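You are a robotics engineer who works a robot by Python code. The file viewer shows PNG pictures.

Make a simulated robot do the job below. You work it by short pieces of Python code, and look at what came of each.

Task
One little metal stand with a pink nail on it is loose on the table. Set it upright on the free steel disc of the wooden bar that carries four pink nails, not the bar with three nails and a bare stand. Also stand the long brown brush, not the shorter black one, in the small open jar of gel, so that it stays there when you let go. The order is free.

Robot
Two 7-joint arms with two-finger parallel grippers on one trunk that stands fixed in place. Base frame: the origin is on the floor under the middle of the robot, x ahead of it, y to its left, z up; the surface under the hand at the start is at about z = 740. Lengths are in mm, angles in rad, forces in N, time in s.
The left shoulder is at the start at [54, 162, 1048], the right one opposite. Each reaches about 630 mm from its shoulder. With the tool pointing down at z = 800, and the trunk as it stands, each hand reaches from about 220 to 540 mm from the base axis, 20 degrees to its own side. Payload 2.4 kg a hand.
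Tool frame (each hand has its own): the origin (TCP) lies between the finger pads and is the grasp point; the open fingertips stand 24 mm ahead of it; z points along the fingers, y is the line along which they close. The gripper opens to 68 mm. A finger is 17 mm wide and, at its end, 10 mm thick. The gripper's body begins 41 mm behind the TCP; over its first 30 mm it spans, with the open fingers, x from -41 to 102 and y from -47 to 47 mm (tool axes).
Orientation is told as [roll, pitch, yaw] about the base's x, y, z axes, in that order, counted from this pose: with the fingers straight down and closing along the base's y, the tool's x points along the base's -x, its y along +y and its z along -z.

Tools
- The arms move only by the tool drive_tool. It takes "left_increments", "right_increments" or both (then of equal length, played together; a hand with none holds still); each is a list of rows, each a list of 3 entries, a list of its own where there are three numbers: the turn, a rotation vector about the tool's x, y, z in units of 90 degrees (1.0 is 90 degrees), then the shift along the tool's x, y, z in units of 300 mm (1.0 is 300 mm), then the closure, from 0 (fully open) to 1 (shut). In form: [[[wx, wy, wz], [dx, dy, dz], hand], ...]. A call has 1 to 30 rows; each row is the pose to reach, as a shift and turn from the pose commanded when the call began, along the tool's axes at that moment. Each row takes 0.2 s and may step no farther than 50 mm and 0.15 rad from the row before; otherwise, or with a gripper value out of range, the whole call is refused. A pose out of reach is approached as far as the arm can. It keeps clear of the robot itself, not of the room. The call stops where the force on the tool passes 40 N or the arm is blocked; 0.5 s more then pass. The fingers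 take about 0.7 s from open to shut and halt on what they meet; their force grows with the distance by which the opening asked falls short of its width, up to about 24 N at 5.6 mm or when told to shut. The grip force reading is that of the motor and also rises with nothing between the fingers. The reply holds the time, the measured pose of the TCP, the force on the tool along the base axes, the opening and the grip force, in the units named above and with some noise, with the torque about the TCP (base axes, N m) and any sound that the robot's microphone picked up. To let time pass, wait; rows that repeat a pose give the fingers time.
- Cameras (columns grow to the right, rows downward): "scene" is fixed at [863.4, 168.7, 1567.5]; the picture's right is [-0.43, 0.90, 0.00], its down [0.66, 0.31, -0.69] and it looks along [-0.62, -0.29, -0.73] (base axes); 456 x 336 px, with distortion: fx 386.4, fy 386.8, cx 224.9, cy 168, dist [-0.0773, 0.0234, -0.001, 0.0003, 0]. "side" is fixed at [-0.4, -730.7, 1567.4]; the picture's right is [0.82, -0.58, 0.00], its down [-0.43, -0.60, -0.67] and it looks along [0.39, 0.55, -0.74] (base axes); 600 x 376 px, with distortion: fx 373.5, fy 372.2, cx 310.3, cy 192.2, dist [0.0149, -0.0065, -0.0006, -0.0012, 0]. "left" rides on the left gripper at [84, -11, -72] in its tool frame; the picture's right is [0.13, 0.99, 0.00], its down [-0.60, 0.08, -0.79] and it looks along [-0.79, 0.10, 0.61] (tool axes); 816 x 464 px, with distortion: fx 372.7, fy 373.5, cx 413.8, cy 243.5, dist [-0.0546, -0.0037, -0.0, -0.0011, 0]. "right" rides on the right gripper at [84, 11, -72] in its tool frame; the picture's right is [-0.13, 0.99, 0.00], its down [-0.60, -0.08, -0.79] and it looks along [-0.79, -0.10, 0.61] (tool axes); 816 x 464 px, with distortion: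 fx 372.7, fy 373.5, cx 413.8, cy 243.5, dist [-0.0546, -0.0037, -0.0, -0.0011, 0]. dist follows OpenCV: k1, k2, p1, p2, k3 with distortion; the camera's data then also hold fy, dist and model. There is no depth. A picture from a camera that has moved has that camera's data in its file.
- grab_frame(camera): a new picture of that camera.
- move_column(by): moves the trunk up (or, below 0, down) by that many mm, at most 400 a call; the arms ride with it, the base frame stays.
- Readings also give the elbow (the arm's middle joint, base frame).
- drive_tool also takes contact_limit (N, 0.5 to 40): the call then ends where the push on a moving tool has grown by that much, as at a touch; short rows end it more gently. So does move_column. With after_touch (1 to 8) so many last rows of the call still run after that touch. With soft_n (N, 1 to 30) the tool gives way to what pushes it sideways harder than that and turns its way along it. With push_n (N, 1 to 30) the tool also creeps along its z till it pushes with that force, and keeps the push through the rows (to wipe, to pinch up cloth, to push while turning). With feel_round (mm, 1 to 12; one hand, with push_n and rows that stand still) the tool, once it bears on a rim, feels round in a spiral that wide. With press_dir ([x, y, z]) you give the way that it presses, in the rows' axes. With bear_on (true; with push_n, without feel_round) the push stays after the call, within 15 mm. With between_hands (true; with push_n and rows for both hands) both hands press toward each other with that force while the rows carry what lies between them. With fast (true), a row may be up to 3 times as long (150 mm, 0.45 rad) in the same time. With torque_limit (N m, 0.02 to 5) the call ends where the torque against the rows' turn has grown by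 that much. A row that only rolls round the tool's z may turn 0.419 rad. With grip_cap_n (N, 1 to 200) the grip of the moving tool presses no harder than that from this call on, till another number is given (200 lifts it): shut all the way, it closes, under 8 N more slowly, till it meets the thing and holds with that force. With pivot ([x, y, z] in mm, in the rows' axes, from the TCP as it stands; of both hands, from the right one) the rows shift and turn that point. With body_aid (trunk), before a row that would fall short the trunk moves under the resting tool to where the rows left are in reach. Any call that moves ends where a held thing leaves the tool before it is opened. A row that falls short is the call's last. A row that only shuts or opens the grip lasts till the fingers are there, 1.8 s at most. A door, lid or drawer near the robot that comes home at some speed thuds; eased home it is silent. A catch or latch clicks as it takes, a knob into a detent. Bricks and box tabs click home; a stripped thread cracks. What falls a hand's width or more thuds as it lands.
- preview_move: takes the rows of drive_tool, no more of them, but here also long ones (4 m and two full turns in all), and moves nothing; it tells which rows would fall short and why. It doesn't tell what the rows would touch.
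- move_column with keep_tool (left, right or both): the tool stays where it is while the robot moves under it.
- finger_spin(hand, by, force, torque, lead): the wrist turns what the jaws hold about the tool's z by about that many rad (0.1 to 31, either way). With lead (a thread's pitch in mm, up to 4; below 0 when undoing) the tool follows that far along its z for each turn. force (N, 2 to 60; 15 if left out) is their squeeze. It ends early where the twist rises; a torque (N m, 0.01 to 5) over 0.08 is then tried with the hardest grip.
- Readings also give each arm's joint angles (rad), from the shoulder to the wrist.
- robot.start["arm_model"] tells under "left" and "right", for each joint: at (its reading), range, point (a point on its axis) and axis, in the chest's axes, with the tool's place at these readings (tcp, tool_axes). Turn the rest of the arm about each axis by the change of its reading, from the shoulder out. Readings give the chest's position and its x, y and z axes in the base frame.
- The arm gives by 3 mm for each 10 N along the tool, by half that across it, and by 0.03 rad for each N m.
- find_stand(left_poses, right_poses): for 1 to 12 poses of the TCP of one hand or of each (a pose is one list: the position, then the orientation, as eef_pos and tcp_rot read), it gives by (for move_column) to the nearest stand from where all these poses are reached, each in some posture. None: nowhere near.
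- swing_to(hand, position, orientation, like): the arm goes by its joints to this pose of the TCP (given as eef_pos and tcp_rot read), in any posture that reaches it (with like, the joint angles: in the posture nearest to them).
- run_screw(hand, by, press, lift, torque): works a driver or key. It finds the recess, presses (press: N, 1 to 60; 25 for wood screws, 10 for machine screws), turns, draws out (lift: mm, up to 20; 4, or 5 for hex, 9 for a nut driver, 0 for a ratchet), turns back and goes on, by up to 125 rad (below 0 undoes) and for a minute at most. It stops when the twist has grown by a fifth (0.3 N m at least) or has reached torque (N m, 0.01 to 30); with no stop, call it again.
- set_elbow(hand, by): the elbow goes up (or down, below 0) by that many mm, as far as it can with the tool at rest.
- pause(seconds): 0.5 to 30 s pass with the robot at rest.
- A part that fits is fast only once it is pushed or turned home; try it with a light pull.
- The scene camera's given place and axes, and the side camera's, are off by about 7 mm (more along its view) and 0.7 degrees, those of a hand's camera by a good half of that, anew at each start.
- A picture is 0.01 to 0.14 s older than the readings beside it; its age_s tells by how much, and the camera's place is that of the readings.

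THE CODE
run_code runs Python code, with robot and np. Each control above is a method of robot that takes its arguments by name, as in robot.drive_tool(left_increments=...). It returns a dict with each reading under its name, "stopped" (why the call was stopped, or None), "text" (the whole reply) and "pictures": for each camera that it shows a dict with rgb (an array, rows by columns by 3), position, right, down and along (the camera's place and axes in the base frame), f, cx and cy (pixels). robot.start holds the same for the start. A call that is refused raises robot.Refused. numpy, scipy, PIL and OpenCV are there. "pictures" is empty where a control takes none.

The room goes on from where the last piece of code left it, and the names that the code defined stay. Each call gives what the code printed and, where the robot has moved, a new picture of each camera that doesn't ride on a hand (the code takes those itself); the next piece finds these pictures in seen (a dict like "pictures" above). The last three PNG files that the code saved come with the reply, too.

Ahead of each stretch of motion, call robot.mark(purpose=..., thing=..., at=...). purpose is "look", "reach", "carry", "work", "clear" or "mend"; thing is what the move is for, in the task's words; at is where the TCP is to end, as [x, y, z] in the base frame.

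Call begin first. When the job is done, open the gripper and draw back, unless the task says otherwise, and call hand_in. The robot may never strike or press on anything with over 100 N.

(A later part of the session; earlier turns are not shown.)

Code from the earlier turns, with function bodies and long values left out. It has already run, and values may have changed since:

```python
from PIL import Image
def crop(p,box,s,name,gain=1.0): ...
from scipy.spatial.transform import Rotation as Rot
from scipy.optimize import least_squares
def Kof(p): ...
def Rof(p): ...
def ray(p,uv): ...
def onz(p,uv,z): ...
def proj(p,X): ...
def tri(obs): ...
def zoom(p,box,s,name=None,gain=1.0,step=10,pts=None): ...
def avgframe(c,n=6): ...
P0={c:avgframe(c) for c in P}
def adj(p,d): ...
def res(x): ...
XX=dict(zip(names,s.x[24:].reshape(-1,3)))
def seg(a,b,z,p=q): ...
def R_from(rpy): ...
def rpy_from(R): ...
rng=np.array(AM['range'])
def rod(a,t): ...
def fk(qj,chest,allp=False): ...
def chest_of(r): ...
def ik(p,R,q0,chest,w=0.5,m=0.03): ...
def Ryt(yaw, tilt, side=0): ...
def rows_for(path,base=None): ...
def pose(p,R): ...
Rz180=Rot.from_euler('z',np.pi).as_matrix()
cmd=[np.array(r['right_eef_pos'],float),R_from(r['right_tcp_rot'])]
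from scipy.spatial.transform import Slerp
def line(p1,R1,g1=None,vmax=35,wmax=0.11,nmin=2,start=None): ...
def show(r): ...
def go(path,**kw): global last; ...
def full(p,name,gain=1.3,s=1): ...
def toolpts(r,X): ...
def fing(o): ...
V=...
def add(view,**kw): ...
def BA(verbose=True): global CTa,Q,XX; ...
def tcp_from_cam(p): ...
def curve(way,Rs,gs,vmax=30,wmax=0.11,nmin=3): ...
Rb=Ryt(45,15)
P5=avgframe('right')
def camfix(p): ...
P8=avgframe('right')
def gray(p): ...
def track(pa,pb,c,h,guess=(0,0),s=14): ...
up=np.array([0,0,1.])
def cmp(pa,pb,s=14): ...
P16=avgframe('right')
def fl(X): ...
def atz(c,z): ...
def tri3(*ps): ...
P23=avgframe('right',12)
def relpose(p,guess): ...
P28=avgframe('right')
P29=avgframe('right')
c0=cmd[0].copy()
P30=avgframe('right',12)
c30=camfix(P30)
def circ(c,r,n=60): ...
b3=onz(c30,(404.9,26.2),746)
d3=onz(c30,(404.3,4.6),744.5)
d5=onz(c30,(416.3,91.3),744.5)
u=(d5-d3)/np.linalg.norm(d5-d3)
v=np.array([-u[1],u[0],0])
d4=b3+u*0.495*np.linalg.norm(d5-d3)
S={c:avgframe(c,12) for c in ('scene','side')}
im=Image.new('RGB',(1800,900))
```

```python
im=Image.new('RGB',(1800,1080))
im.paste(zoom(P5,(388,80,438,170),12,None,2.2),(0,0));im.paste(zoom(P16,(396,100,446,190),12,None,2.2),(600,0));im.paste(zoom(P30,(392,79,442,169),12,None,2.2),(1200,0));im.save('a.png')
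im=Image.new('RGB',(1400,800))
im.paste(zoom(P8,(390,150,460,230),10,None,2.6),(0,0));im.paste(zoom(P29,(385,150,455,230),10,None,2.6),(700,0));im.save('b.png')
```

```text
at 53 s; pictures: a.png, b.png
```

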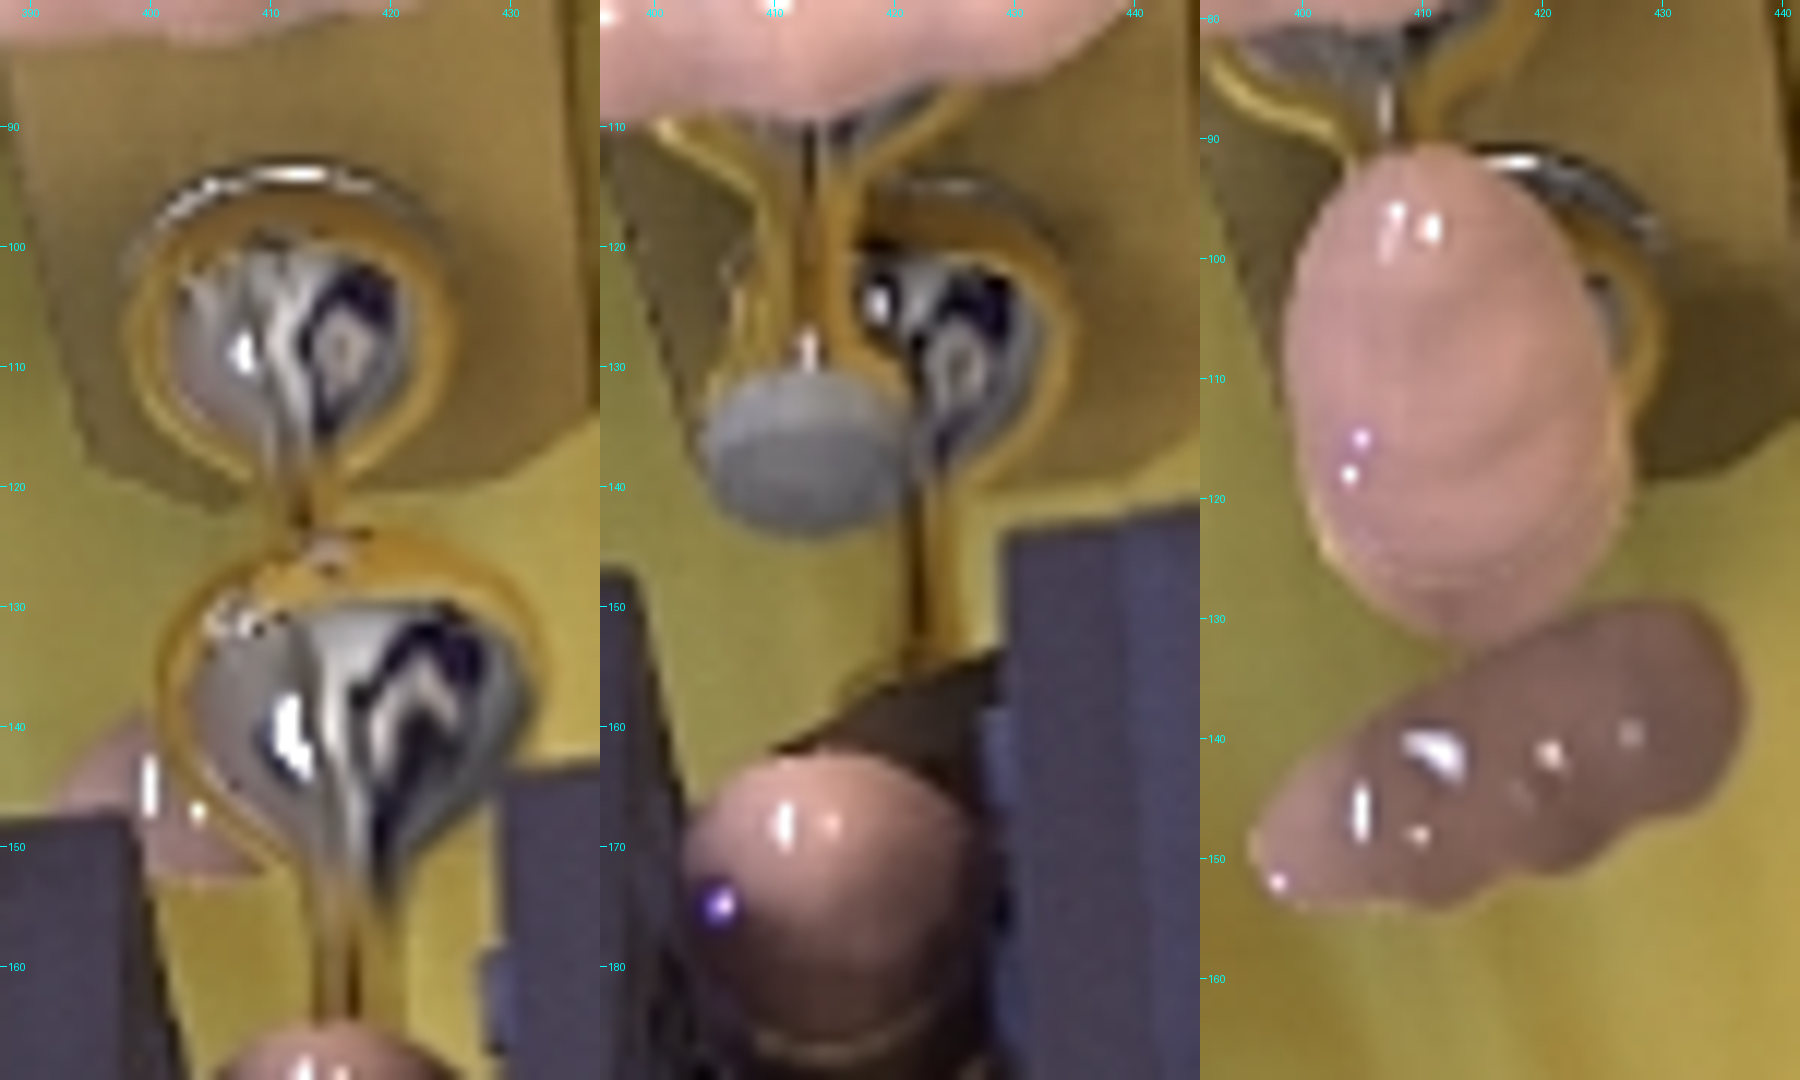

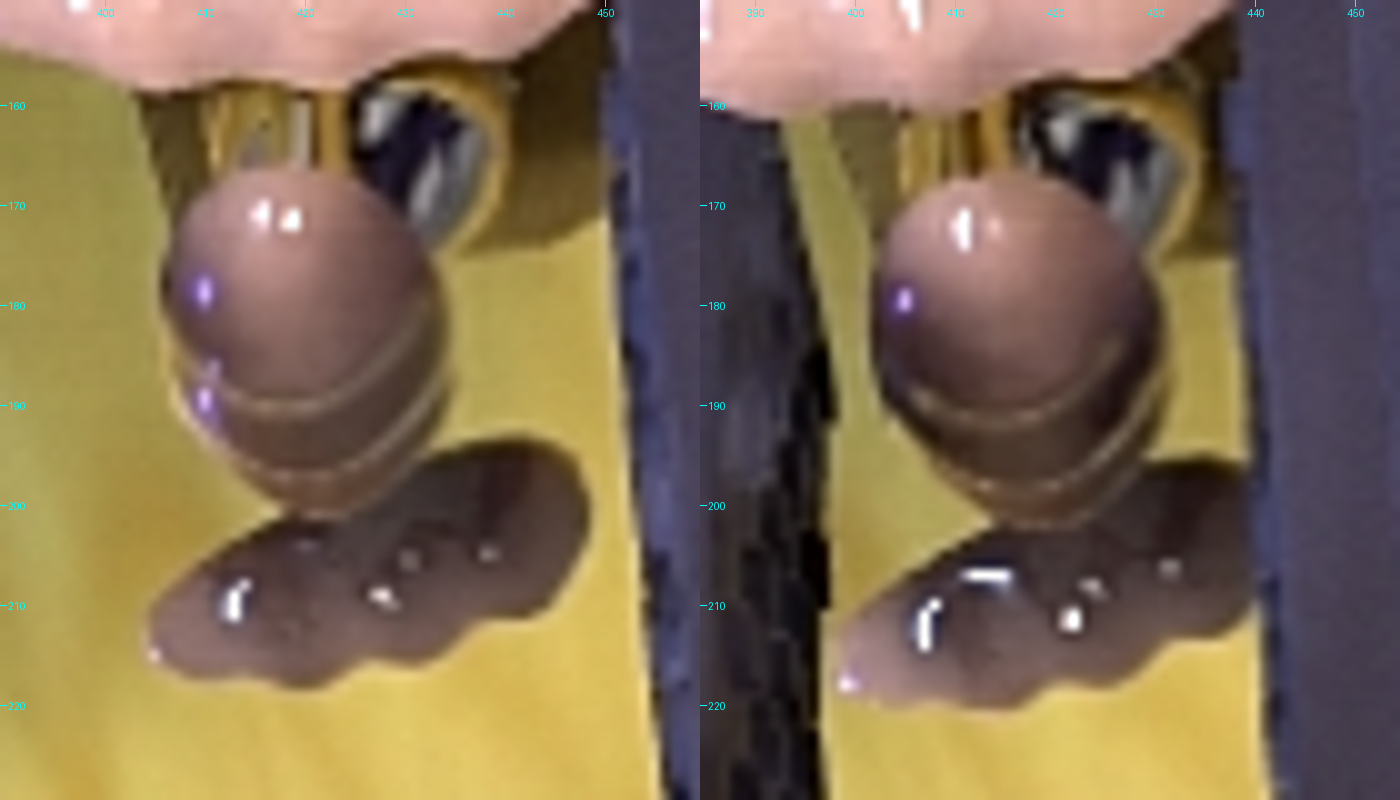

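```python
BA(False)
c5=Q['r5'];c23=camfix(P23)
rim5=[(26,15),(29,35),(40,54),(60,74),(90,94),(120,106),(150,112),(180,111),(198,102),(207,88),(206,65),(190,40),(170,19),(150,4)]
rim23=[(0,158),(40,182),(80,197),(120,203),(150,199),(168,183),(160,150),(130,122),(90,100),(40,87)]
rim0=[(430.2,227),(445.3,237.8),(460.6,227),(445.3,218),(434,234),(457,234)]
def fitc(sets,x0):
    def f(x): return np.array([np.linalg.norm(onz(p,uv,x[2])[:2]-x[:2])-x[3] for p,l in sets for uv in l])
    s=least_squares(f,x0);return np.round(s.x,1),round(float(np.std(s.fun)),2)
print('rim',fitc([(c5,rim5),(c23,rim23),(Q['right'],rim0)],[528,-248,777,21]))
gel5=[(75,1),(90,19),(110,35),(140,51),(175,58.5),(205,54),(220,41)]
gel23=[(50,110),(75,122),(100,129),(130,133.5),(165,130),(180,120)]
print('gel',fitc([(c5,gel5),(c23,gel23),(Q['right'],[(445,225.3),(436,223.2),(455,222.8)])],[528,-248,760,21]))
A=onz(Q['right'],(169.5,52),740);B=onz(Q['right'],(201.2,151.3),739.3);print(A,B,XX['bend'],XX['bfer'],XX['btip'])
print('dia',seg((173.7,80),(180.8,78),740,Q['right']),seg((86,207),(94.5,201),740,Q['r1']))
ub=XX['btip']-XX['bend'];ub[2]=0;ub/=np.linalg.norm(ub);hb=np.degrees(np.arctan2(ub[1],ub[0]));print(hb)
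gb=XX['bend']+55*ub;gb[2]=740;Rg=Ryt(hb,5)
ch=chest_of(last);qc=np.array(last['right_joint angles'])
for h in (15,30,45,55):
    Rj=Ryt(h,85)@Rz180
    J=np.array([528,-248,855.])
    way=[(cmd[0]+[-20,-20,30],Rb,.6),(gb-80*Rg[:,2],Rg,.6),(gb-21*Rg[:,2],Rg,.6),(gb-21*Rg[:,2]+[10,20,70],Rg,1)]
    sl=Slerp([0,1],Rot.from_matrix([Rg,Rj]));p0=way[-1][0];p1=J-21*Rj[:,2]+[0,0,70]
    way+=[(p0+(p1-p0)*t+[0,0,60*np.sin(np.pi*t)],sl(t).as_matrix(),1) for t in np.linspace(.1,1,10)]+[(J-21*Rj[:,2],Rj,1)]
    print(h,robot.preview_move(right_increments=rows_for(way))['text'])
    qq=qc
    for i,(p,R,g) in enumerate(way):
        qq,e=ik(np.array(p),R,qq,ch)
        if i in(2,6,9,13,14):print('  ',np.round(qq,2),round(e,1),np.round(fk(qq,ch,True)[2][3]),np.round(R[:,2],2),np.round(R@Rg.T@ub,2))
```

```text
rim (array([ 531.5, -247.2,  775.1,   21.5]), 0.99)
gel (array([ 526.5, -246.6,  757.8,   19.7]), 0.54)
[ 263.6677675  -503.51012433  740.        ] [ 384.97619737 -540.89391924  739.3       ] [ 261.44258235 -504.17365163  737.88385109] [ 384.76521393 -540.64506019  740.11065489] [ 424.04511091 -554.11275978  737.93679811]
dia (array([ 291.9, -517.2,  740. ]), array([ 291.1, -508.3,  740. ]), np.float64(8.9), np.float64(95.2)) (array([ 292.1, -516.2,  740. ]), array([ 287.3, -503.9,  740. ]), np.float64(13.3), np.float64(111.5))
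-17.072968797533665
15 right hand would fall short: row 13 (row 13: joint 6 at its end (1 is at the shoulder); short by 23.0 mm and 4.416 rad; another posture of the arm reaches the last pose; with body_aid the robot looks for a place from which the rows are in reach)
   [-0.39  1.55  1.    1.16  1.45 -1.76 -0.14] 0.0 [ 117. -401.  870.] [ 0.08 -0.03 -1.  ] [ 0.96 -0.29 -0.  ]
   [-0.33  2.18  0.47  0.45  2.59 -1.98  0.4 ] 0.0 [ 200. -350.  970.] [ 0.23  0.46 -0.86] [ 0.66 -0.69 -0.3 ]
   [ 0.03  1.97  0.44  1.11  2.79 -1.36  1.38] 0.0 [ 145. -377.  958.] [ 0.57  0.65 -0.5 ] [ 0.26 -0.65 -0.72]
   [0.13 2.11 0.13 1.98 2.83 0.23 2.38] 0.0 [ 141. -365.  985.] [ 0.96  0.26 -0.09] [ 0. -0. -1.]
   [-0.11  1.95  0.21  2.03  2.63  0.37  2.36] 0.0 [ 155. -381.  941.] [ 0.96  0.26 -0.09] [ 0. -0. -1.]
30 right hand would fall short: row 7, 8, 9, 10, 11, 12, 13, 14, 15 (row 7: the arm would meet the robot's body; short by 40.0 mm and 0.279 rad; another posture of the arm reaches the last pose; with body_aid the robot looks for a place from which the rows are in reach)
   [-0.39  1.55  1.    1.16  1.45 -1.76 -0.14] 0.0 [ 117. -401.  870.] [ 0.08 -0.03 -1.  ] [ 0.96 -0.29 -0.  ]
   [-0.32  2.26  0.15  0.46  2.83 -1.98  0.29] 9.1 [ 206. -343.  977.] [ 0.14  0.47 -0.87] [ 0.69 -0.64 -0.33]
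   [-0.36  2.08  0.76  0.73  2.83 -1.69  1.27] 0.0 [ 190. -361.  959.] [ 0.42  0.73 -0.54] [ 0.31 -0.6  -0.74]
   [-0.17  1.85  0.57  1.75  2.83 -0.24  2.13] 0.0 [ 150. -387.  926.] [ 0.86  0.5  -0.09] [ 0. -0. -1.]
   [-0.92  1.71  1.2   1.8   2.83 -0.17  1.91] 0.0 [ 151. -395.  876.] [ 0.86  0.5  -0.09] [ 0. -0. -1.]
45 right hand would fall short: row 6, 7, 8, 9, 10, 11, 12, 13, 14, 15 (row 6: the arm would meet the robot's body; short by 15.0 mm and 0.087 rad; another posture of the arm reaches the last pose; with body_aid the robot looks for a place from which the rows are in reach)
   [-0.39  1.55  1.    1.16  1.45 -1.76 -0.14] 0.0 [ 117. -401.  870.] [ 0.08 -0.03 -1.  ] [ 0.96 -0.29 -0.  ]
   [-0.31  2.29  0.09  0.5   2.83 -1.98  0.24] 18.0 [ 207. -339.  981.] [ 0.06  0.46 -0.89] [ 0.71 -0.6  -0.36]
   [-0.6   2.23  0.94  0.37  2.83 -1.98  1.16] 11.2 [ 232. -337.  956.] [ 0.26  0.78 -0.56] [ 0.35 -0.55 -0.75]
   [-0.88  1.84  1.38  1.44  2.83 -0.7   2.  ] 0.0 [ 179. -384.  895.] [ 0.7   0.7  -0.09] [ 0.  0. -1.]
   [-1.12  1.79  1.47  1.54  2.83 -0.61  1.88] 14.5 [ 171. -389.  875.] [ 0.7   0.7  -0.09] [ 0. -0. -1.]
55 right hand would fall short: row 6, 7, 8, 9, 10, 11, 12, 13, 14, 15 (row 6: the arm would meet the robot's body; short by 18.0 mm and 0.105 rad; another posture of the arm reaches the last pose; with body_aid the robot looks for a place from which the rows are in reach)
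   [-0.39  1.55  1.    1.16  1.45 -1.76 -0.14] 0.0 [ 117. -401.  870.] [ 0.08 -0.03 -1.  ] [ 0.96 -0.29 -0.  ]
   [-0.31  2.31  0.05  0.52  2.83 -1.98  0.2 ] 23.2 [ 208. -337.  984.] [ 0.01  0.45 -0.89] [ 0.73 -0.57 -0.38]
   [-0.57  2.22  0.91  0.45  2.83 -1.98  1.14] 26.9 [ 227. -340.  956.] [ 0.16  0.8  -0.58] [ 0.38 -0.52 -0.76]
   [-1.11  1.96  1.67  1.17  2.83 -1.02  1.93] 0.0 [ 208. -372.  887.] [ 0.57  0.82 -0.09] [ 0. -0. -1.]
   [-1.12  1.89  1.51  1.32  2.83 -0.9   1.85] 26.3 [ 193. -380.  879.] [ 0.57  0.82 -0.09] [ 0. -0. -1.]
at 53 s; pictures: scene, side
```

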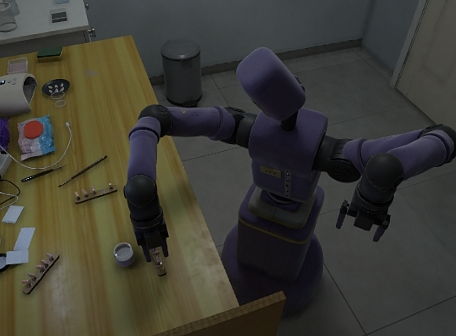

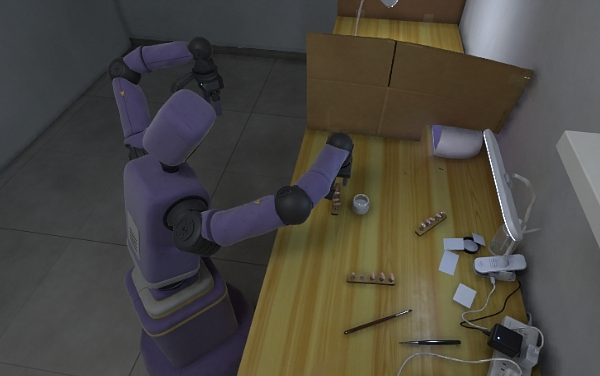

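```python
def ik_el(p,R,q0,chest,ez):
    def f(x):
        a,b,J=fk(x,chest,True); return np.r_[a-p,200*Rot.from_matrix(b@R.T).as_rotvec(),0.2*(J[3][2]-ez),0.05*(x-q0)]
    s=least_squares(f,np.clip(q0,rng[:,0]+.04,rng[:,1]-.04),bounds=(rng[:,0]+.03,rng[:,1]-.03),max_nfev=80)
    return s.x,np.linalg.norm(s.fun[:7])
for ez in (900,950,990):
    qg,e=ik_el(gb-21*Rg[:,2],Rg,qc,ch,ez);print('grasp',ez,np.round(qg,2),round(e,1))
for h in (-20,0,15,30,45,60):
    Rj=Ryt(h,85)@Rz180;p=np.array([528,-248,860.])-21*Rj[:,2]
    for ez in (880,940,1000):
        sols=[]
        for s0 in ([0,1.9,.3,1.8,2.5,-.5,2],[0,1.9,.3,1.8,1.5,.6,2.5],[0,1.9,.3,1.8,1.5,.6,-2.5],[0,1.9,.3,1.8,0,.6,-1.5],[0,1.9,.3,1.8,-1.5,-.6,0]):
            x,e=ik_el(p,Rj,np.array(s0),ch,ez)
            if e<1 and not any(np.abs(x-y).max()<.1 for y in sols): sols.append(x)
        print(h,ez,[np.round(x,2).tolist() for x in sols])
```

```text
grasp 900 [ 0.57  1.71 -0.22  1.16  1.69 -1.59 -0.14] 0.0
grasp 950 [ 0.28  1.97 -0.37  1.16  2.12 -1.32 -0.24] 0.0
grasp 990 [-0.01  2.24 -0.63  1.16  2.7  -1.1  -0.5 ] 0.0
-20 880 [[-1.12, 2.03, 1.44, 2.18, 0.14, -1.41, -1.55]]
-20 940 [[-0.62, 2.14, 0.84, 2.18, 0.22, -1.36, -1.27]]
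-20 1000 [[-0.33, 2.4, 0.42, 2.18, 0.28, -1.27, -0.93]]
0 880 [[-0.99, 1.79, 1.31, 2.17, 0.15, -0.81, -1.62]]
0 940 [[-0.29, 1.97, 0.46, 2.17, -0.0, -0.78, -1.21]]
0 1000 [[-0.11, 2.28, 0.12, 2.16, -0.18, -0.81, -0.73]]
15 880 [[-0.8, 1.7, 1.11, 2.03, 0.26, -0.32, -1.76]]
15 940 [[-0.1, 1.94, 0.22, 2.03, 2.69, 0.35, 2.31], [-0.1, 1.94, 0.22, 2.03, -0.45, -0.35, -0.83]]
15 1000 [[-0.04, 2.27, -0.06, 2.03, 2.31, 0.58, 2.95], [-0.04, 2.27, -0.06, 2.03, -0.83, -0.58, -0.2]]
30 880 [[-0.82, 1.71, 1.11, 1.8, 2.83, -0.18, 1.94], [-0.82, 1.71, 1.11, 1.8, -0.31, 0.18, -1.21]]
30 940 [[-0.14, 1.95, 0.2, 1.8, 1.11, 0.32, -2.43], [-0.14, 1.95, 0.2, 1.8, -2.03, -0.32, 0.71]]
30 1000 [[-0.12, 2.31, -0.13, 1.8, 1.55, 0.69, -2.62], [-0.12, 2.31, -0.13, 1.8, -1.59, -0.69, 0.52]]
45 880 [[-1.0, 1.81, 1.27, 1.5, -0.05, 0.63, -1.49]]
45 940 [[-0.36, 2.03, 0.32, 1.5, 0.67, 0.74, -1.98], [-0.36, 2.03, 0.32, 1.5, -2.47, -0.74, 1.16]]
45 1000 [[-0.33, 2.48, -0.24, 1.5, 1.36, 1.15, -2.3], [-0.33, 2.48, -0.24, 1.5, -1.78, -1.15, 0.84]]
60 880 [[-1.11, 2.0, 1.35, 1.08, 0.01, 1.12, -1.56]]
60 940 [[-0.62, 2.24, 0.3, 1.08, 0.76, 1.26, -1.93], [-0.62, 2.24, 0.3, 1.08, -2.38, -1.26, 1.21]]
60 1000 []
at 53 s; pictures: none, as the robot has not moved
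```

```python
Rj=Ryt(42,85)@Rz180
pl=gb-21*Rg[:,2]+[5,25,75]
ql,e=ik_el(pl,Rg,qc,ch,960);pj=np.array([528,-248,925.])-21*Rj[:,2]
qj,e2=ik_el(pj,Rj,np.array([-.3,2.1,.1,1.55,.95,.75,-2.15]),ch,975);print(np.round(ql,2),e,np.round(qj,2),e2)
tipT=Rg.T@(115*ub)+[0,0,21]
lampA=np.array([502,-634,1054.]);lampu=np.array([.707,.707,0])
for t in np.linspace(0,1,11):
    a,b,J=fk(ql+(qj-ql)*t,ch,True);tip=a+b@tipT
    dl=lambda X: np.linalg.norm(X-lampA-max(0,(X-lampA)@lampu)*lampu)
    print(np.round(a),'tip',np.round(tip),'cam',np.round(a+b@[102,0,-60]),'lamp',round(dl(a)),round(dl(tip)))
pre=gb-75*Rg[:,2]
c0=cmd[0].copy();sl=Slerp([0,1],Rot.from_matrix([Rb,Rg]))
path=curve([c0+[-14,-18,22],(c0+pre)/2+[0,0,35],pre],[sl(0.03).as_matrix(),sl(.5).as_matrix(),Rg],[1-28/68,1-26/68,1-24/68],vmax=38)
print(len(path),robot.preview_move(right_increments=rows_for(path))['text'])
```

```text
[ 0.36  1.98 -0.09  1.16  1.97 -1.63 -0.11] 7.900026076152016e-05 [-0.11  2.13  0.19  1.51  0.66  0.69 -1.8 ] 8.623363740777173e-05
[ 317. -495.  836.] tip [ 429. -529.  815.] cam [ 215. -463.  887.] lamp 318 270
[ 349. -519.  841.] tip [ 467. -533.  839.] cam [ 237. -500.  875.] lamp 286 236
[ 383. -537.  856.] tip [ 501. -522.  862.] cam [ 267. -537.  878.] lamp 250 208
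[ 419. -543.  877.] tip [ 529. -498.  880.] cam [ 305. -567.  896.] lamp 216 190
[ 455. -535.  901.] tip [ 549. -464.  890.] cam [ 349. -581.  927.] lamp 185 185
[ 488. -512.  923.] tip [ 562. -426.  891.] cam [ 395. -575.  963.] lamp 162 194
[ 515. -475.  941.] tip [ 567. -386.  883.] cam [ 439. -545.  999.] lamp 153 215
[ 534. -427.  951.] tip [ 565. -347.  869.] cam [ 474. -495. 1027.] lamp 161 244
[ 540. -372.  952.] tip [ 558. -311.  851.] cam [ 493. -430. 1043.] lamp 189 277
[ 533. -315.  943.] tip [ 545. -279.  831.] cam [ 494. -361. 1045.] lamp 232 314
[ 512. -262.  927.] tip [ 528. -248.  810.] cam [ 475. -296. 1034.] lamp 286 353
14 every row is in reach
at 53 s; pictures: scene, side
```

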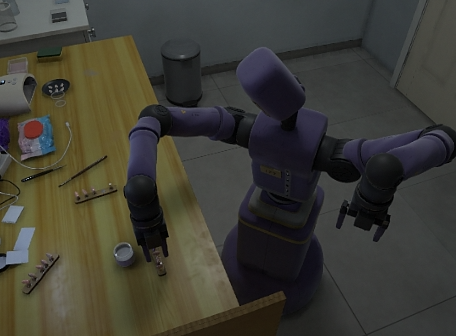

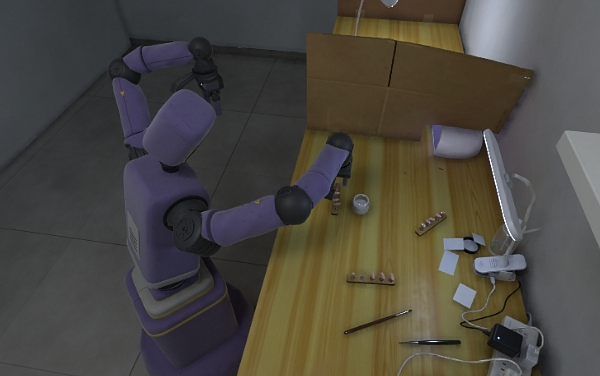

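```python
robot.mark(purpose='reach',thing='long brown brush',at=[float(v) for v in gb-21*Rg[:,2]])
r=go(path)
P31=avgframe('right');print(tcp_from_cam(P31)[0])
full(P31,'c.png',1.3,2)
S31={c:avgframe(c,12) for c in ('scene','side')}
im=Image.new('RGB',(1800,900));im.paste(zoom(P0['scene'],(135,228,175,288),15,None,1.8),(0,0));im.paste(zoom(S31['scene'],(135,228,175,288),15,None,1.8),(600,0));im.paste(zoom(S31['side'],(318,165,358,225),15,None,1.5),(1200,0));im.save('b.png')
```

```text
t 56.8 stopped None
  eef_pos [305.6, -518.6, 813.2]
  tcp_rot [0.005, -0.086, -0.303]
  force [-0.5, -0.2, 0.2]
  ft_torque [0.0, 0.01, -0.04]
  opening 22.9
  grip_force 0.0
  joint angles [0.066, 1.642, 0.675, 1.101, 1.445, -1.909, -0.161]
  elbow [122.7, -401.1, 894.5]
  chest [76.5, -1.7, 869.3]
  >> right joints allow a turn about the tool's z of: [3.142, -2.793]
  cmd [ 307.8 -518.4  814.7] [ 0.    -0.087 -0.298]
[ 306.66235972 -518.00354101  813.07012956]
at 57 s; pictures: scene, side, c.png, b.png
```

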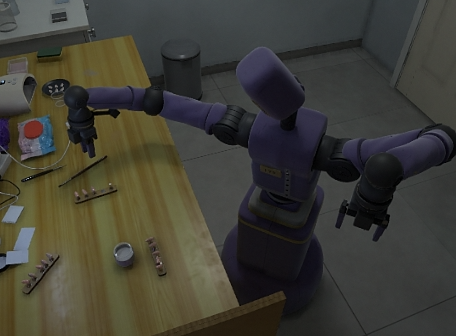

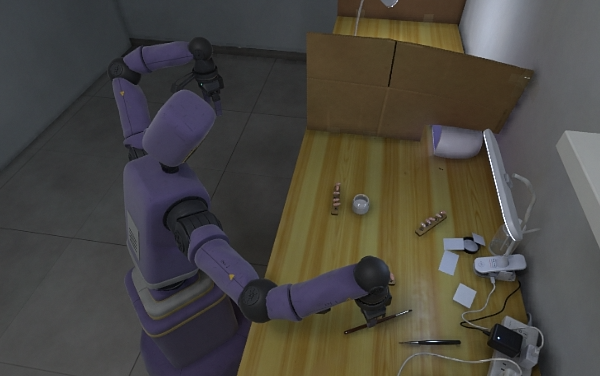

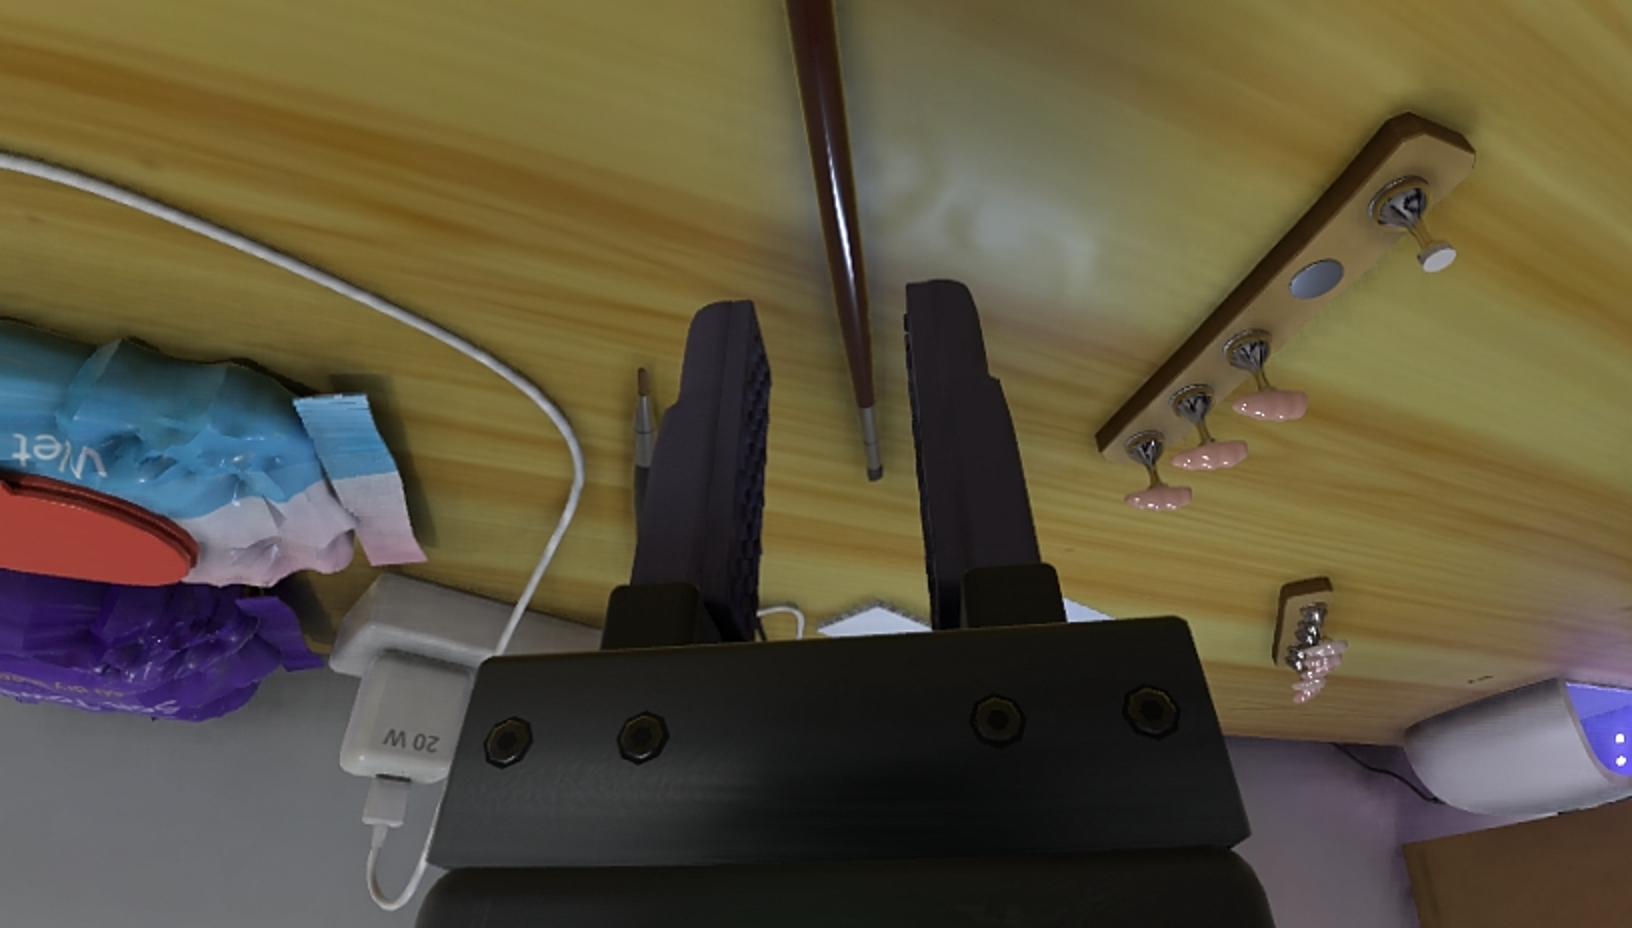

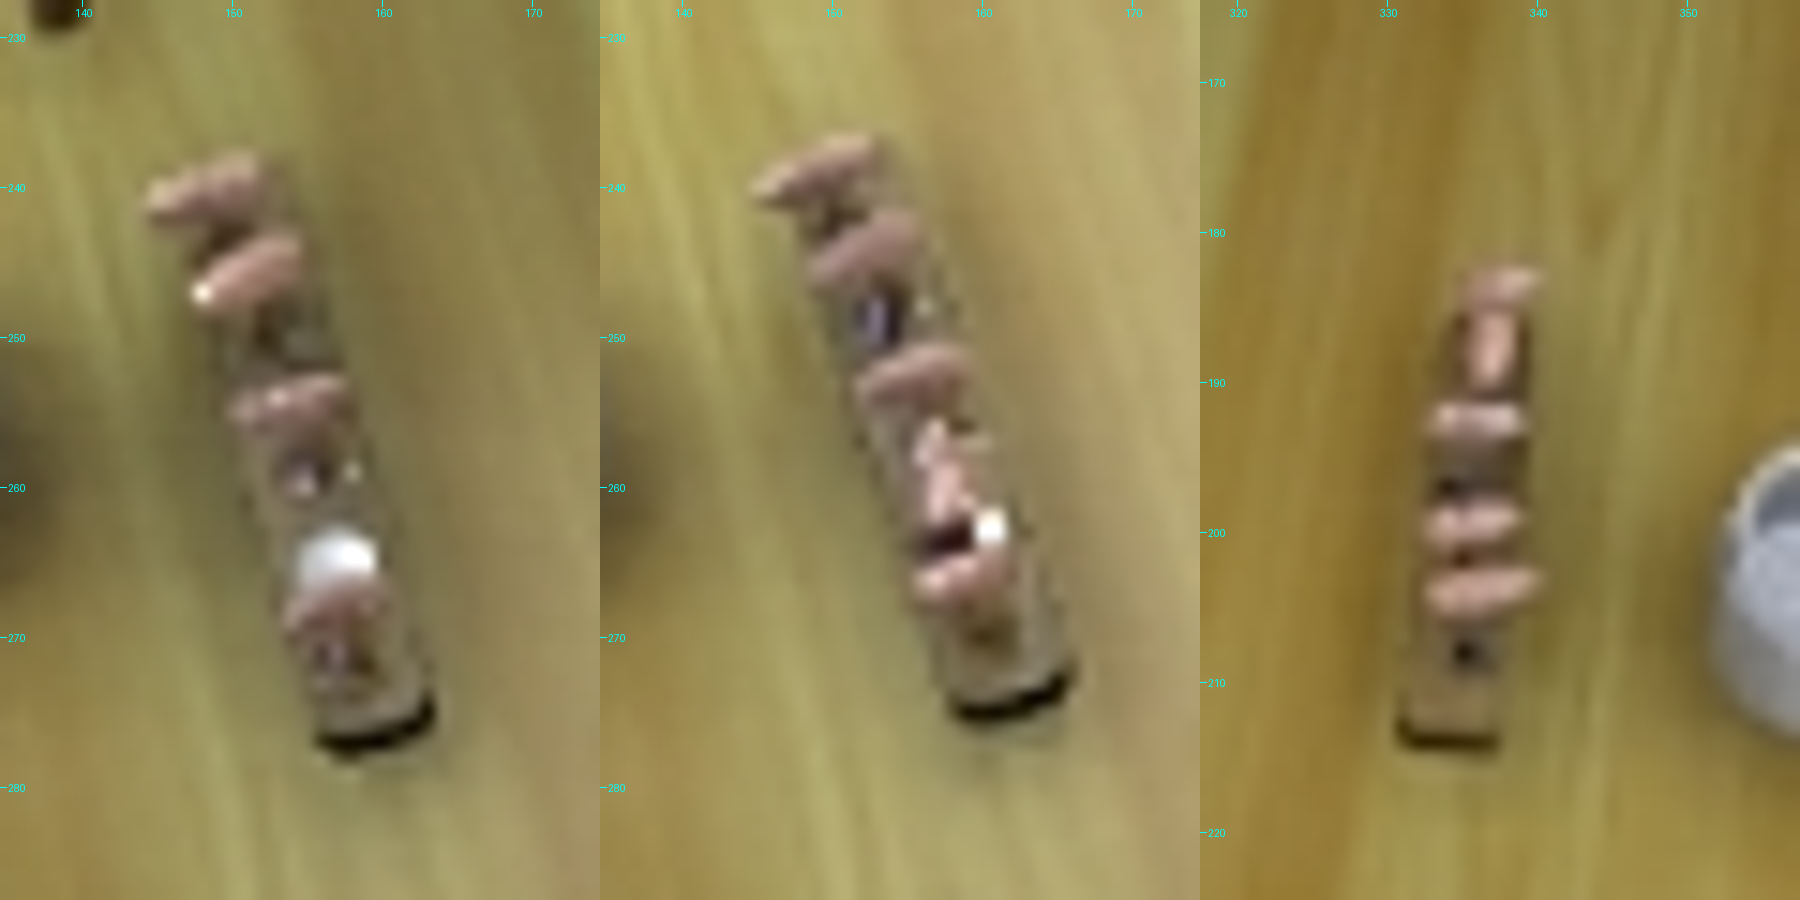

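```python
V['r31']=(P31,'right');add('r31',bfer=(433.4,203.5),btip=(437.4,239.5),disc2=(658.2,139.5))
BA(False)
for n in('bend','bfer','btip','disc2','sbase','rim'):print(n,np.round(XX[n],1))
c=Q['r31'];A=onz(c,(404.6,2),739.5);B=onz(c,(433.4,203.5),739);print(A,B,seg((392.5,3),(416.7,1),739.5,c))
ub=B-A;ub[2]=0;ub/=np.linalg.norm(ub);hb=np.degrees(np.arctan2(ub[1],ub[0]));print(hb)
g2=A+ub*((gb-A)@ub);print(g2,gb)
Rg=Ryt(hb,5)
tip=atz(g2,737)
t1=tip-24.4*Rg[:,2]+6*up
r=go(line(t1,Rg,1-20/68,vmax=14))
r=go([(t1-dz*up,Rg,1-20/68) for dz in (1.8,3.4,4.8,6,7,8,9)],contact_limit=2.5)
P32=avgframe('right');print(tcp_from_cam(P32)[0])
zoom(P32,(320,60,520,330),4,'c.png',2.0)
```

```text
bend [ 261.6 -504.   739.9]
bfer [ 384.9 -540.6  742.2]
btip [ 423.7 -553.3  740.5]
disc2 [ 382.3 -424.6  745. ]
sbase [ 439.6 -268.3  738.4]
rim [ 527.8 -247.9  777.8]
[ 281.13016377 -509.52483566  739.5       ] [ 388.83299697 -542.09565501  739.        ] (array([ 279.7, -513.4,  739.5]), array([ 282.6, -505.6,  739.5]), np.float64(8.3), np.float64(69.7))
-16.826039223785674
[ 314.25440389 -519.54206185  739.5       ] [ 314.0188221  -520.32106672  740.        ]
t 58.2 stopped None
  eef_pos [311.7, -520.0, 766.2]
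  tcp_rot [0.004, -0.084, -0.293]
  force [0.3, 0.5, 0.5]
  ft_torque [-0.01, 0.06, -0.01]
  opening 20.4
  grip_force 0.1
  joint angles [0.026, 1.546, 0.63, 1.169, 1.421, -1.806, -0.141]
  elbow [112.0, -400.9, 869.5]
  chest [76.5, -1.7, 869.3]
  >> right joints allow a turn about the tool's z of: [3.142, -2.793]
  cmd [ 312.2 -518.9  767.3] [ 0.    -0.087 -0.294]
t 59.4 stopped stopped in row 4 (right hand): the force on the tool changed by as much as was asked; the commanded pose now lies on the row's line, as far along as the tool got
  eef_pos [312.6, -520.1, 764.8]
  tcp_rot [0.004, -0.084, -0.293]
  force [0.4, -0.4, 0.8]
  ft_torque [-0.01, 0.01, 0.03]
  opening 20.4
  grip_force 0.3
  joint angles [0.024, 1.545, 0.625, 1.169, 1.421, -1.799, -0.141]
  elbow [114.7, -402.0, 869.6]
  chest [76.4, -1.7, 869.3]
  >> right joints allow a turn about the tool's z of: [3.142, -2.793]
  >> stopped in row 4 (right hand): the force on the tool changed by as much as was asked; the commanded pose now lies on the row's line, as far along as the tool got
  cmd [ 312.6 -520.1  764.8] [ 0.004 -0.084 -0.293]
[ 313.14210234 -519.98171221  763.71017947]
at 59 s; pictures: scene, side, c.png
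```

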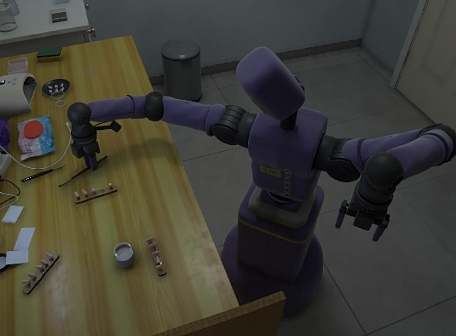

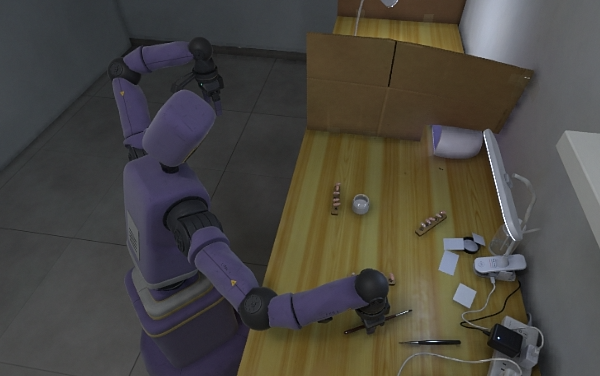

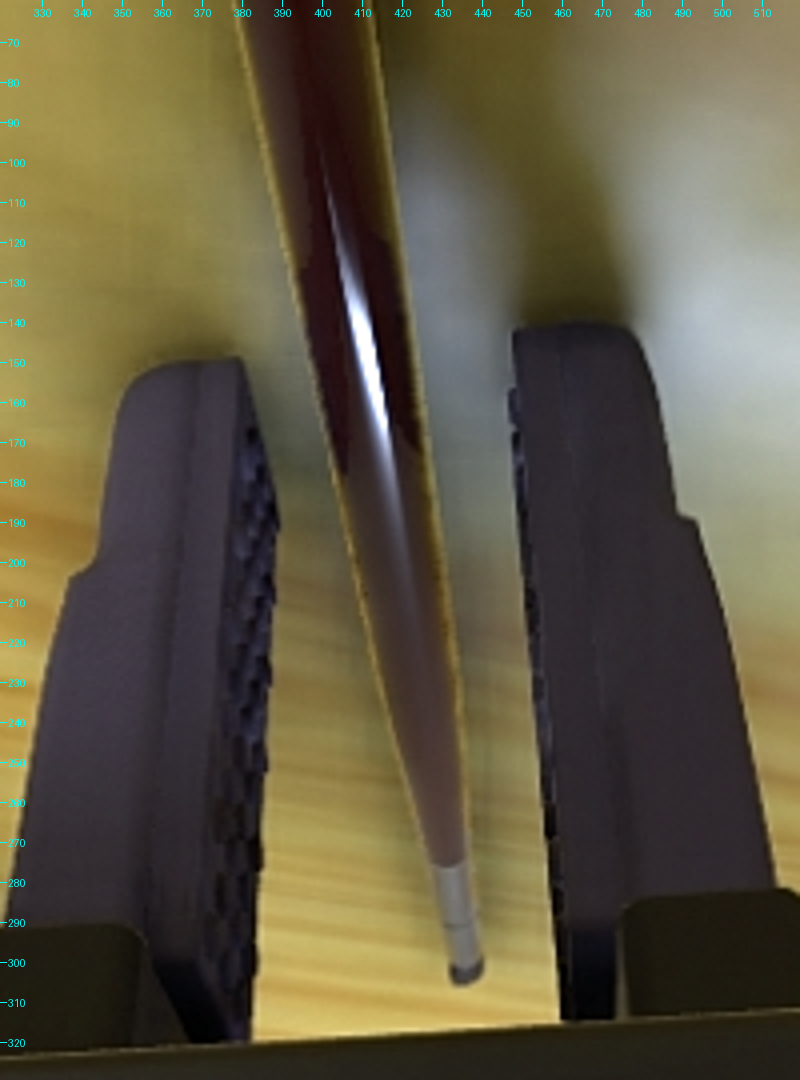

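```python
V['r32']=(P32,'right');add('r32',bfer=(431.6,275),btip=(436,304))
BA(False)
a,b=tcp_from_cam(P32)
for n in('bend','bfer','btip'):print(n,np.round(XX[n],1),np.round(b.T@(XX[n]-a),1))
cmd[1]=Rg;c0=cmd[0].copy()
ax=b.T@(XX['bend']+(XX['bfer']-XX['bend'])*0.43-a);print(ax)
if ax[2]<23:
    r=go([(c0+0.3*up,Rg,1.0)],grip_cap_n=18)
    P33=avgframe('right')
    if 5<r['right_opening']<10:
        robot.mark(purpose='carry',thing='long brown brush, to the small open jar of gel',at=[float(v) for v in pj-[0,0,65]])
        r=go(curve([c0+[0,2,15],c0+[6,25,55],c0+[40,115,85]],[Rg,Rg,Ryt(hb+15,18)],[1,1,1],vmax=26))
        P34=avgframe('right')
        im=Image.new('RGB',(1600,1080));im.paste(zoom(P33,(320,60,520,330),4,None,2.0),(0,0));im.paste(zoom(P34,(320,60,520,330),4,None,2.0),(800,0));im.save('c.png')
```

```text
bend [ 261.5 -504.7  739.8] [55.7 -0.4 19.3]
bfer [ 384.9 -541.5  742.3] [-72.9  -0.1  27.5]
btip [ 423.8 -554.1  740.5] [-113.5   -1.    32.7]
[ 0.39987376 -0.28430695 22.84993845]
t 60.4 stopped None
  eef_pos [312.2, -520.5, 764.7]
  tcp_rot [0.0, -0.085, -0.293]
  force [0.9, 0.1, 1.3]
  ft_torque [-0.02, 0.01, -0.01]
  opening 6.7
  grip_force 19.1
  joint angles [0.03, 1.538, 0.63, 1.176, 1.408, -1.805, -0.141]
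  elbow [114.7, -402.5, 865.2]
  chest [76.4, -1.7, 869.3]
  >> right joints allow a turn about the tool's z of: [3.142, -2.793]
  cmd [ 312.6 -520.1  765.1] [ 0.    -0.087 -0.294]
t 64.0 stopped None
  eef_pos [351.8, -404.5, 850.1]
  tcp_rot [0.006, -0.314, -0.034]
  force [0.6, -0.1, 0.3]
  ft_torque [0.02, 0.0, 0.03]
  opening 6.7
  grip_force 18.2
  joint angles [0.773, 1.756, -0.04, 1.674, 1.761, -1.674, 0.127]
  elbow [95.4, -397.8, 916.6]
  chest [76.5, -1.3, 868.9]
  >> right joints allow a turn about the tool's z of: [3.316, -3.142]
  cmd [ 352.6 -405.1  849.8] [-0.    -0.314 -0.032]
at 64 s; pictures: scene, side, c.png
```

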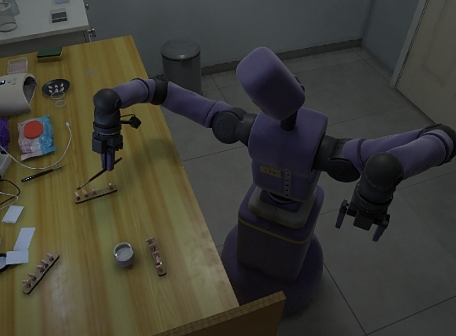

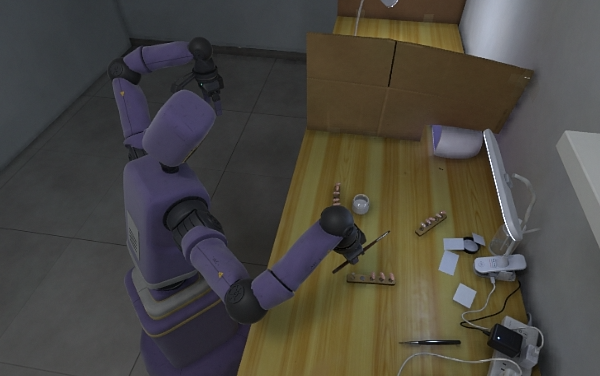

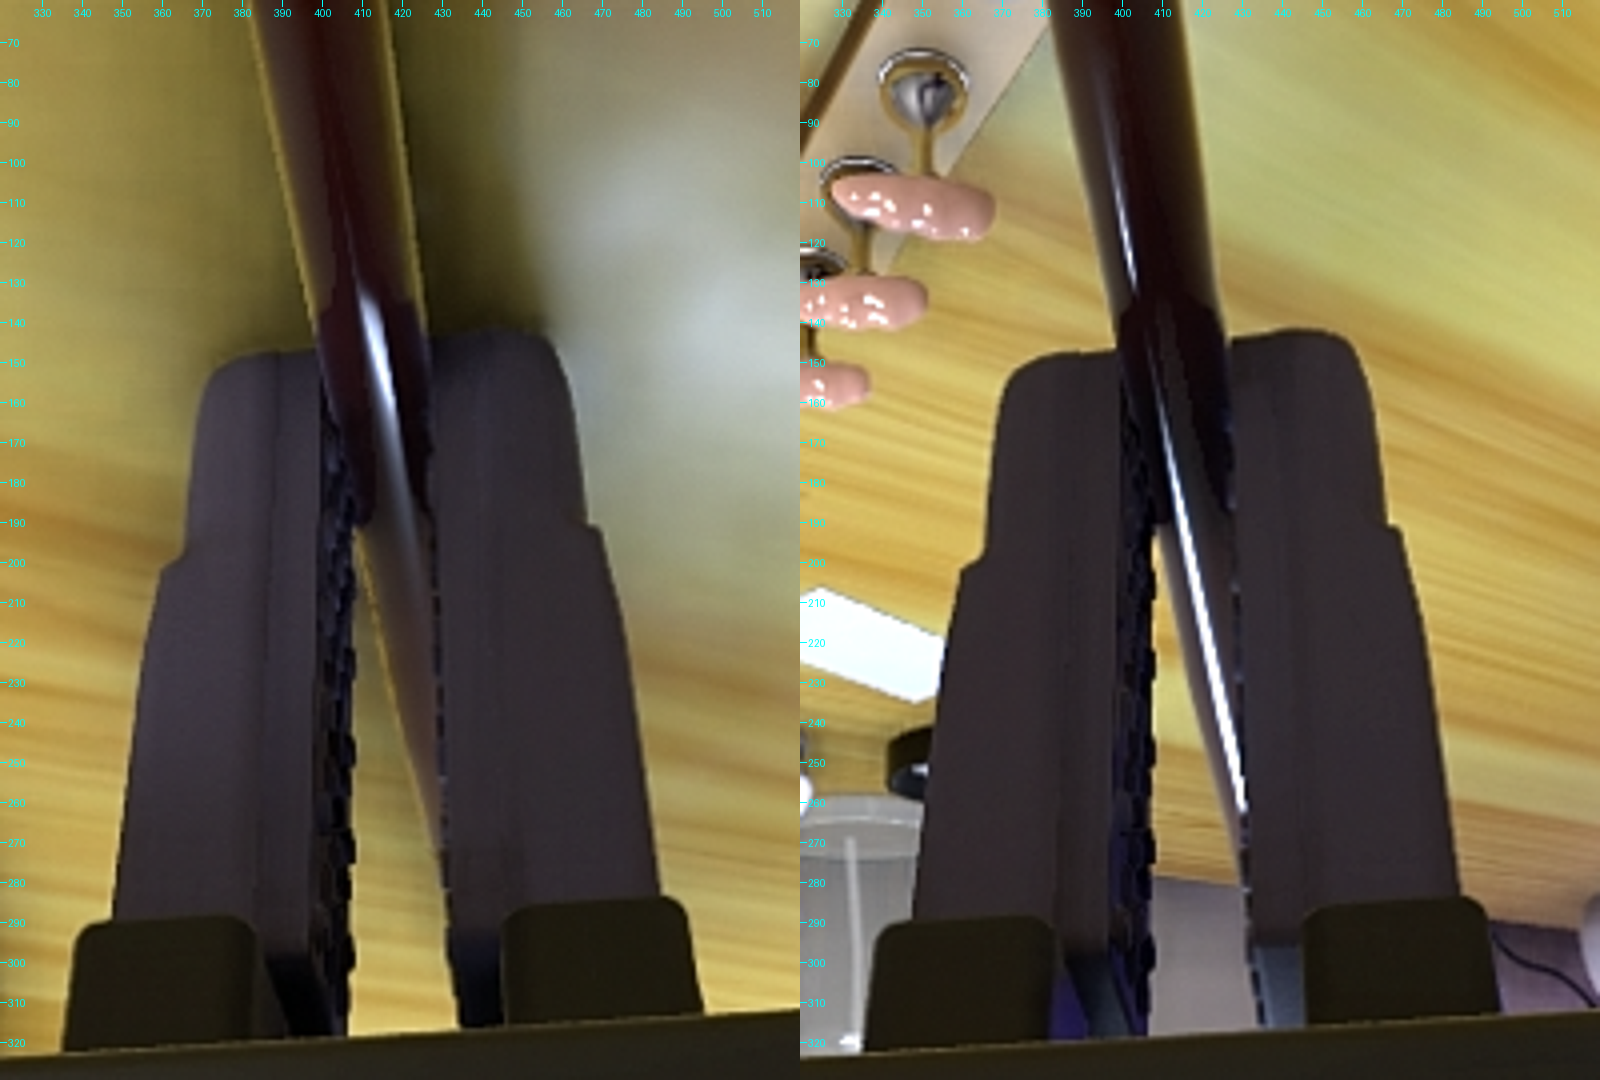

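```python
ch=chest_of(last);ql=np.array(last['right_joint angles'])
tipT=np.array([-113.5,0,32.])
H=44;Rj=Ryt(H,89)@Rz180;hd=np.array([np.cos(np.radians(H)),np.sin(np.radians(H)),0])
Jc=np.array([528,-247.5,0])
pj=atz(Jc+4*hd,808)-Rj@tipT
pe=atz(Jc+11*hd,742)-Rj@tipT
qj,e2=ik_el(pj,Rj,np.array([-.3,2.1,.1,1.55,.95,.75,-2.15]),ch,975);print(pj,np.round(qj,2),e2)
qe,e=ik(pe,Rj,qj,ch);print(pe,np.round(qe,2),e,fk(qe,ch,True)[2][3])
for t in np.linspace(0,1,11):
    a,b,J=fk(ql+(qj-ql)*t,ch,True);tip=a+b@tipT;cam=a+b@[102,0,-60]
    print(np.round(a),'tip',np.round(tip),'butt',np.round(a+b@[56,0,17]),'cam',np.round(cam),'lamp',round(dl(cam)),round(dl(tip)))
```

```text
[ 509.28689438 -265.57103604  922.04119041] [-0.15  2.16  0.13  1.49  0.85  0.8  -1.97] 2.1584024809036494e-05
[ 514.32227298 -260.70842745  856.04119041] [-0.38  2.09  0.23  1.52  0.93  0.79 -2.2 ] 0.0010629502260388704 [ 189.54094746 -368.00428401  943.87166305]
[ 348. -404.  851.] tip [ 466. -408.  855.] butt [ 300. -402.  817.] cam [ 233. -400.  876.] lamp 398 272
[ 382. -424.  858.] tip [ 497. -407.  881.] butt [ 341. -435.  818.] cam [ 265. -435.  864.] lamp 363 238
[ 414. -440.  871.] tip [ 519. -399.  903.] butt [ 382. -468.  830.] cam [ 300. -471.  866.] lamp 321 215
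[ 443. -451.  889.] tip [ 535. -383.  918.] butt [ 422. -493.  855.] cam [ 337. -503.  883.] lamp 272 206
[ 469. -452.  910.] tip [ 544. -361.  923.] butt [ 460. -505.  889.] cam [ 375. -524.  912.] lamp 220 210
[ 492. -441.  929.] tip [ 548. -338.  916.] butt [ 494. -499.  926.] cam [ 412. -526.  950.] lamp 174 224
[ 510. -419.  944.] tip [ 548. -316.  900.] butt [ 524. -473.  960.] cam [ 446. -508.  988.] lamp 145 246
[ 523. -387.  951.] tip [ 546. -297.  879.] butt [ 544. -429.  985.] cam [ 471. -469. 1018.] lamp 143 271
[ 528. -348.  950.] tip [ 543. -280.  855.] butt [ 553. -372.  997.] cam [ 485. -417. 1036.] lamp 166 298
[ 524. -306.  940.] tip [ 538. -263.  831.] butt [ 546. -311.  994.] cam [ 484. -359. 1037.] lamp 208 325
[ 509. -266.  922.] tip [ 531. -245.  808.] butt [ 522. -253.  978.] cam [ 467. -306. 1025.] lamp 258 354
at 64 s; pictures: none, as the robot has not moved
```

```python
robot.mark(purpose='carry',thing='long brown brush, into the small open jar of gel',at=[float(v) for v in pe])
r=robot.swing_to(hand='right',position=[float(v) for v in pj],orientation=[float(v) for v in rpy_from(Rj)],like=[float(v) for v in qj]);last=r;show(r)
cmd[0]=pj.copy();cmd[1]=Rj
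P35=avgframe('right',10);a,b=tcp_from_cam(P35);print(a,np.round(Rot.from_matrix(b@Rj.T).as_rotvec(),4),'tip',a+b@tipT)
S35={c:avgframe(c,12) for c in ('scene','side')}
full(P35,'c.png',1.3,2)
im=Image.new('RGB',(1600,1100));im.paste(zoom(S35['scene'],(70,170,170,300),8,None,1.8,pts=proj(Q['scene'],[a+b@tipT])),(0,0));im.paste(zoom(S35['side'],(315,110,415,240),8,None,1.5,pts=proj(Q['side'],[a+b@tipT])),(800,0));im.save('b.png')
```

```text
Traceback (most recent call last):
  File "code58", line 3, in <module>
    r=robot.swing_to(hand='right',position=[float(v) for v in pj],orientation=[float(v) for v in rpy_from(Rj)],like=[float(v) for v in qj]);last=r;show(r)
Refused: it found no way there; nothing moved
at 64 s; pictures: scene, side
```

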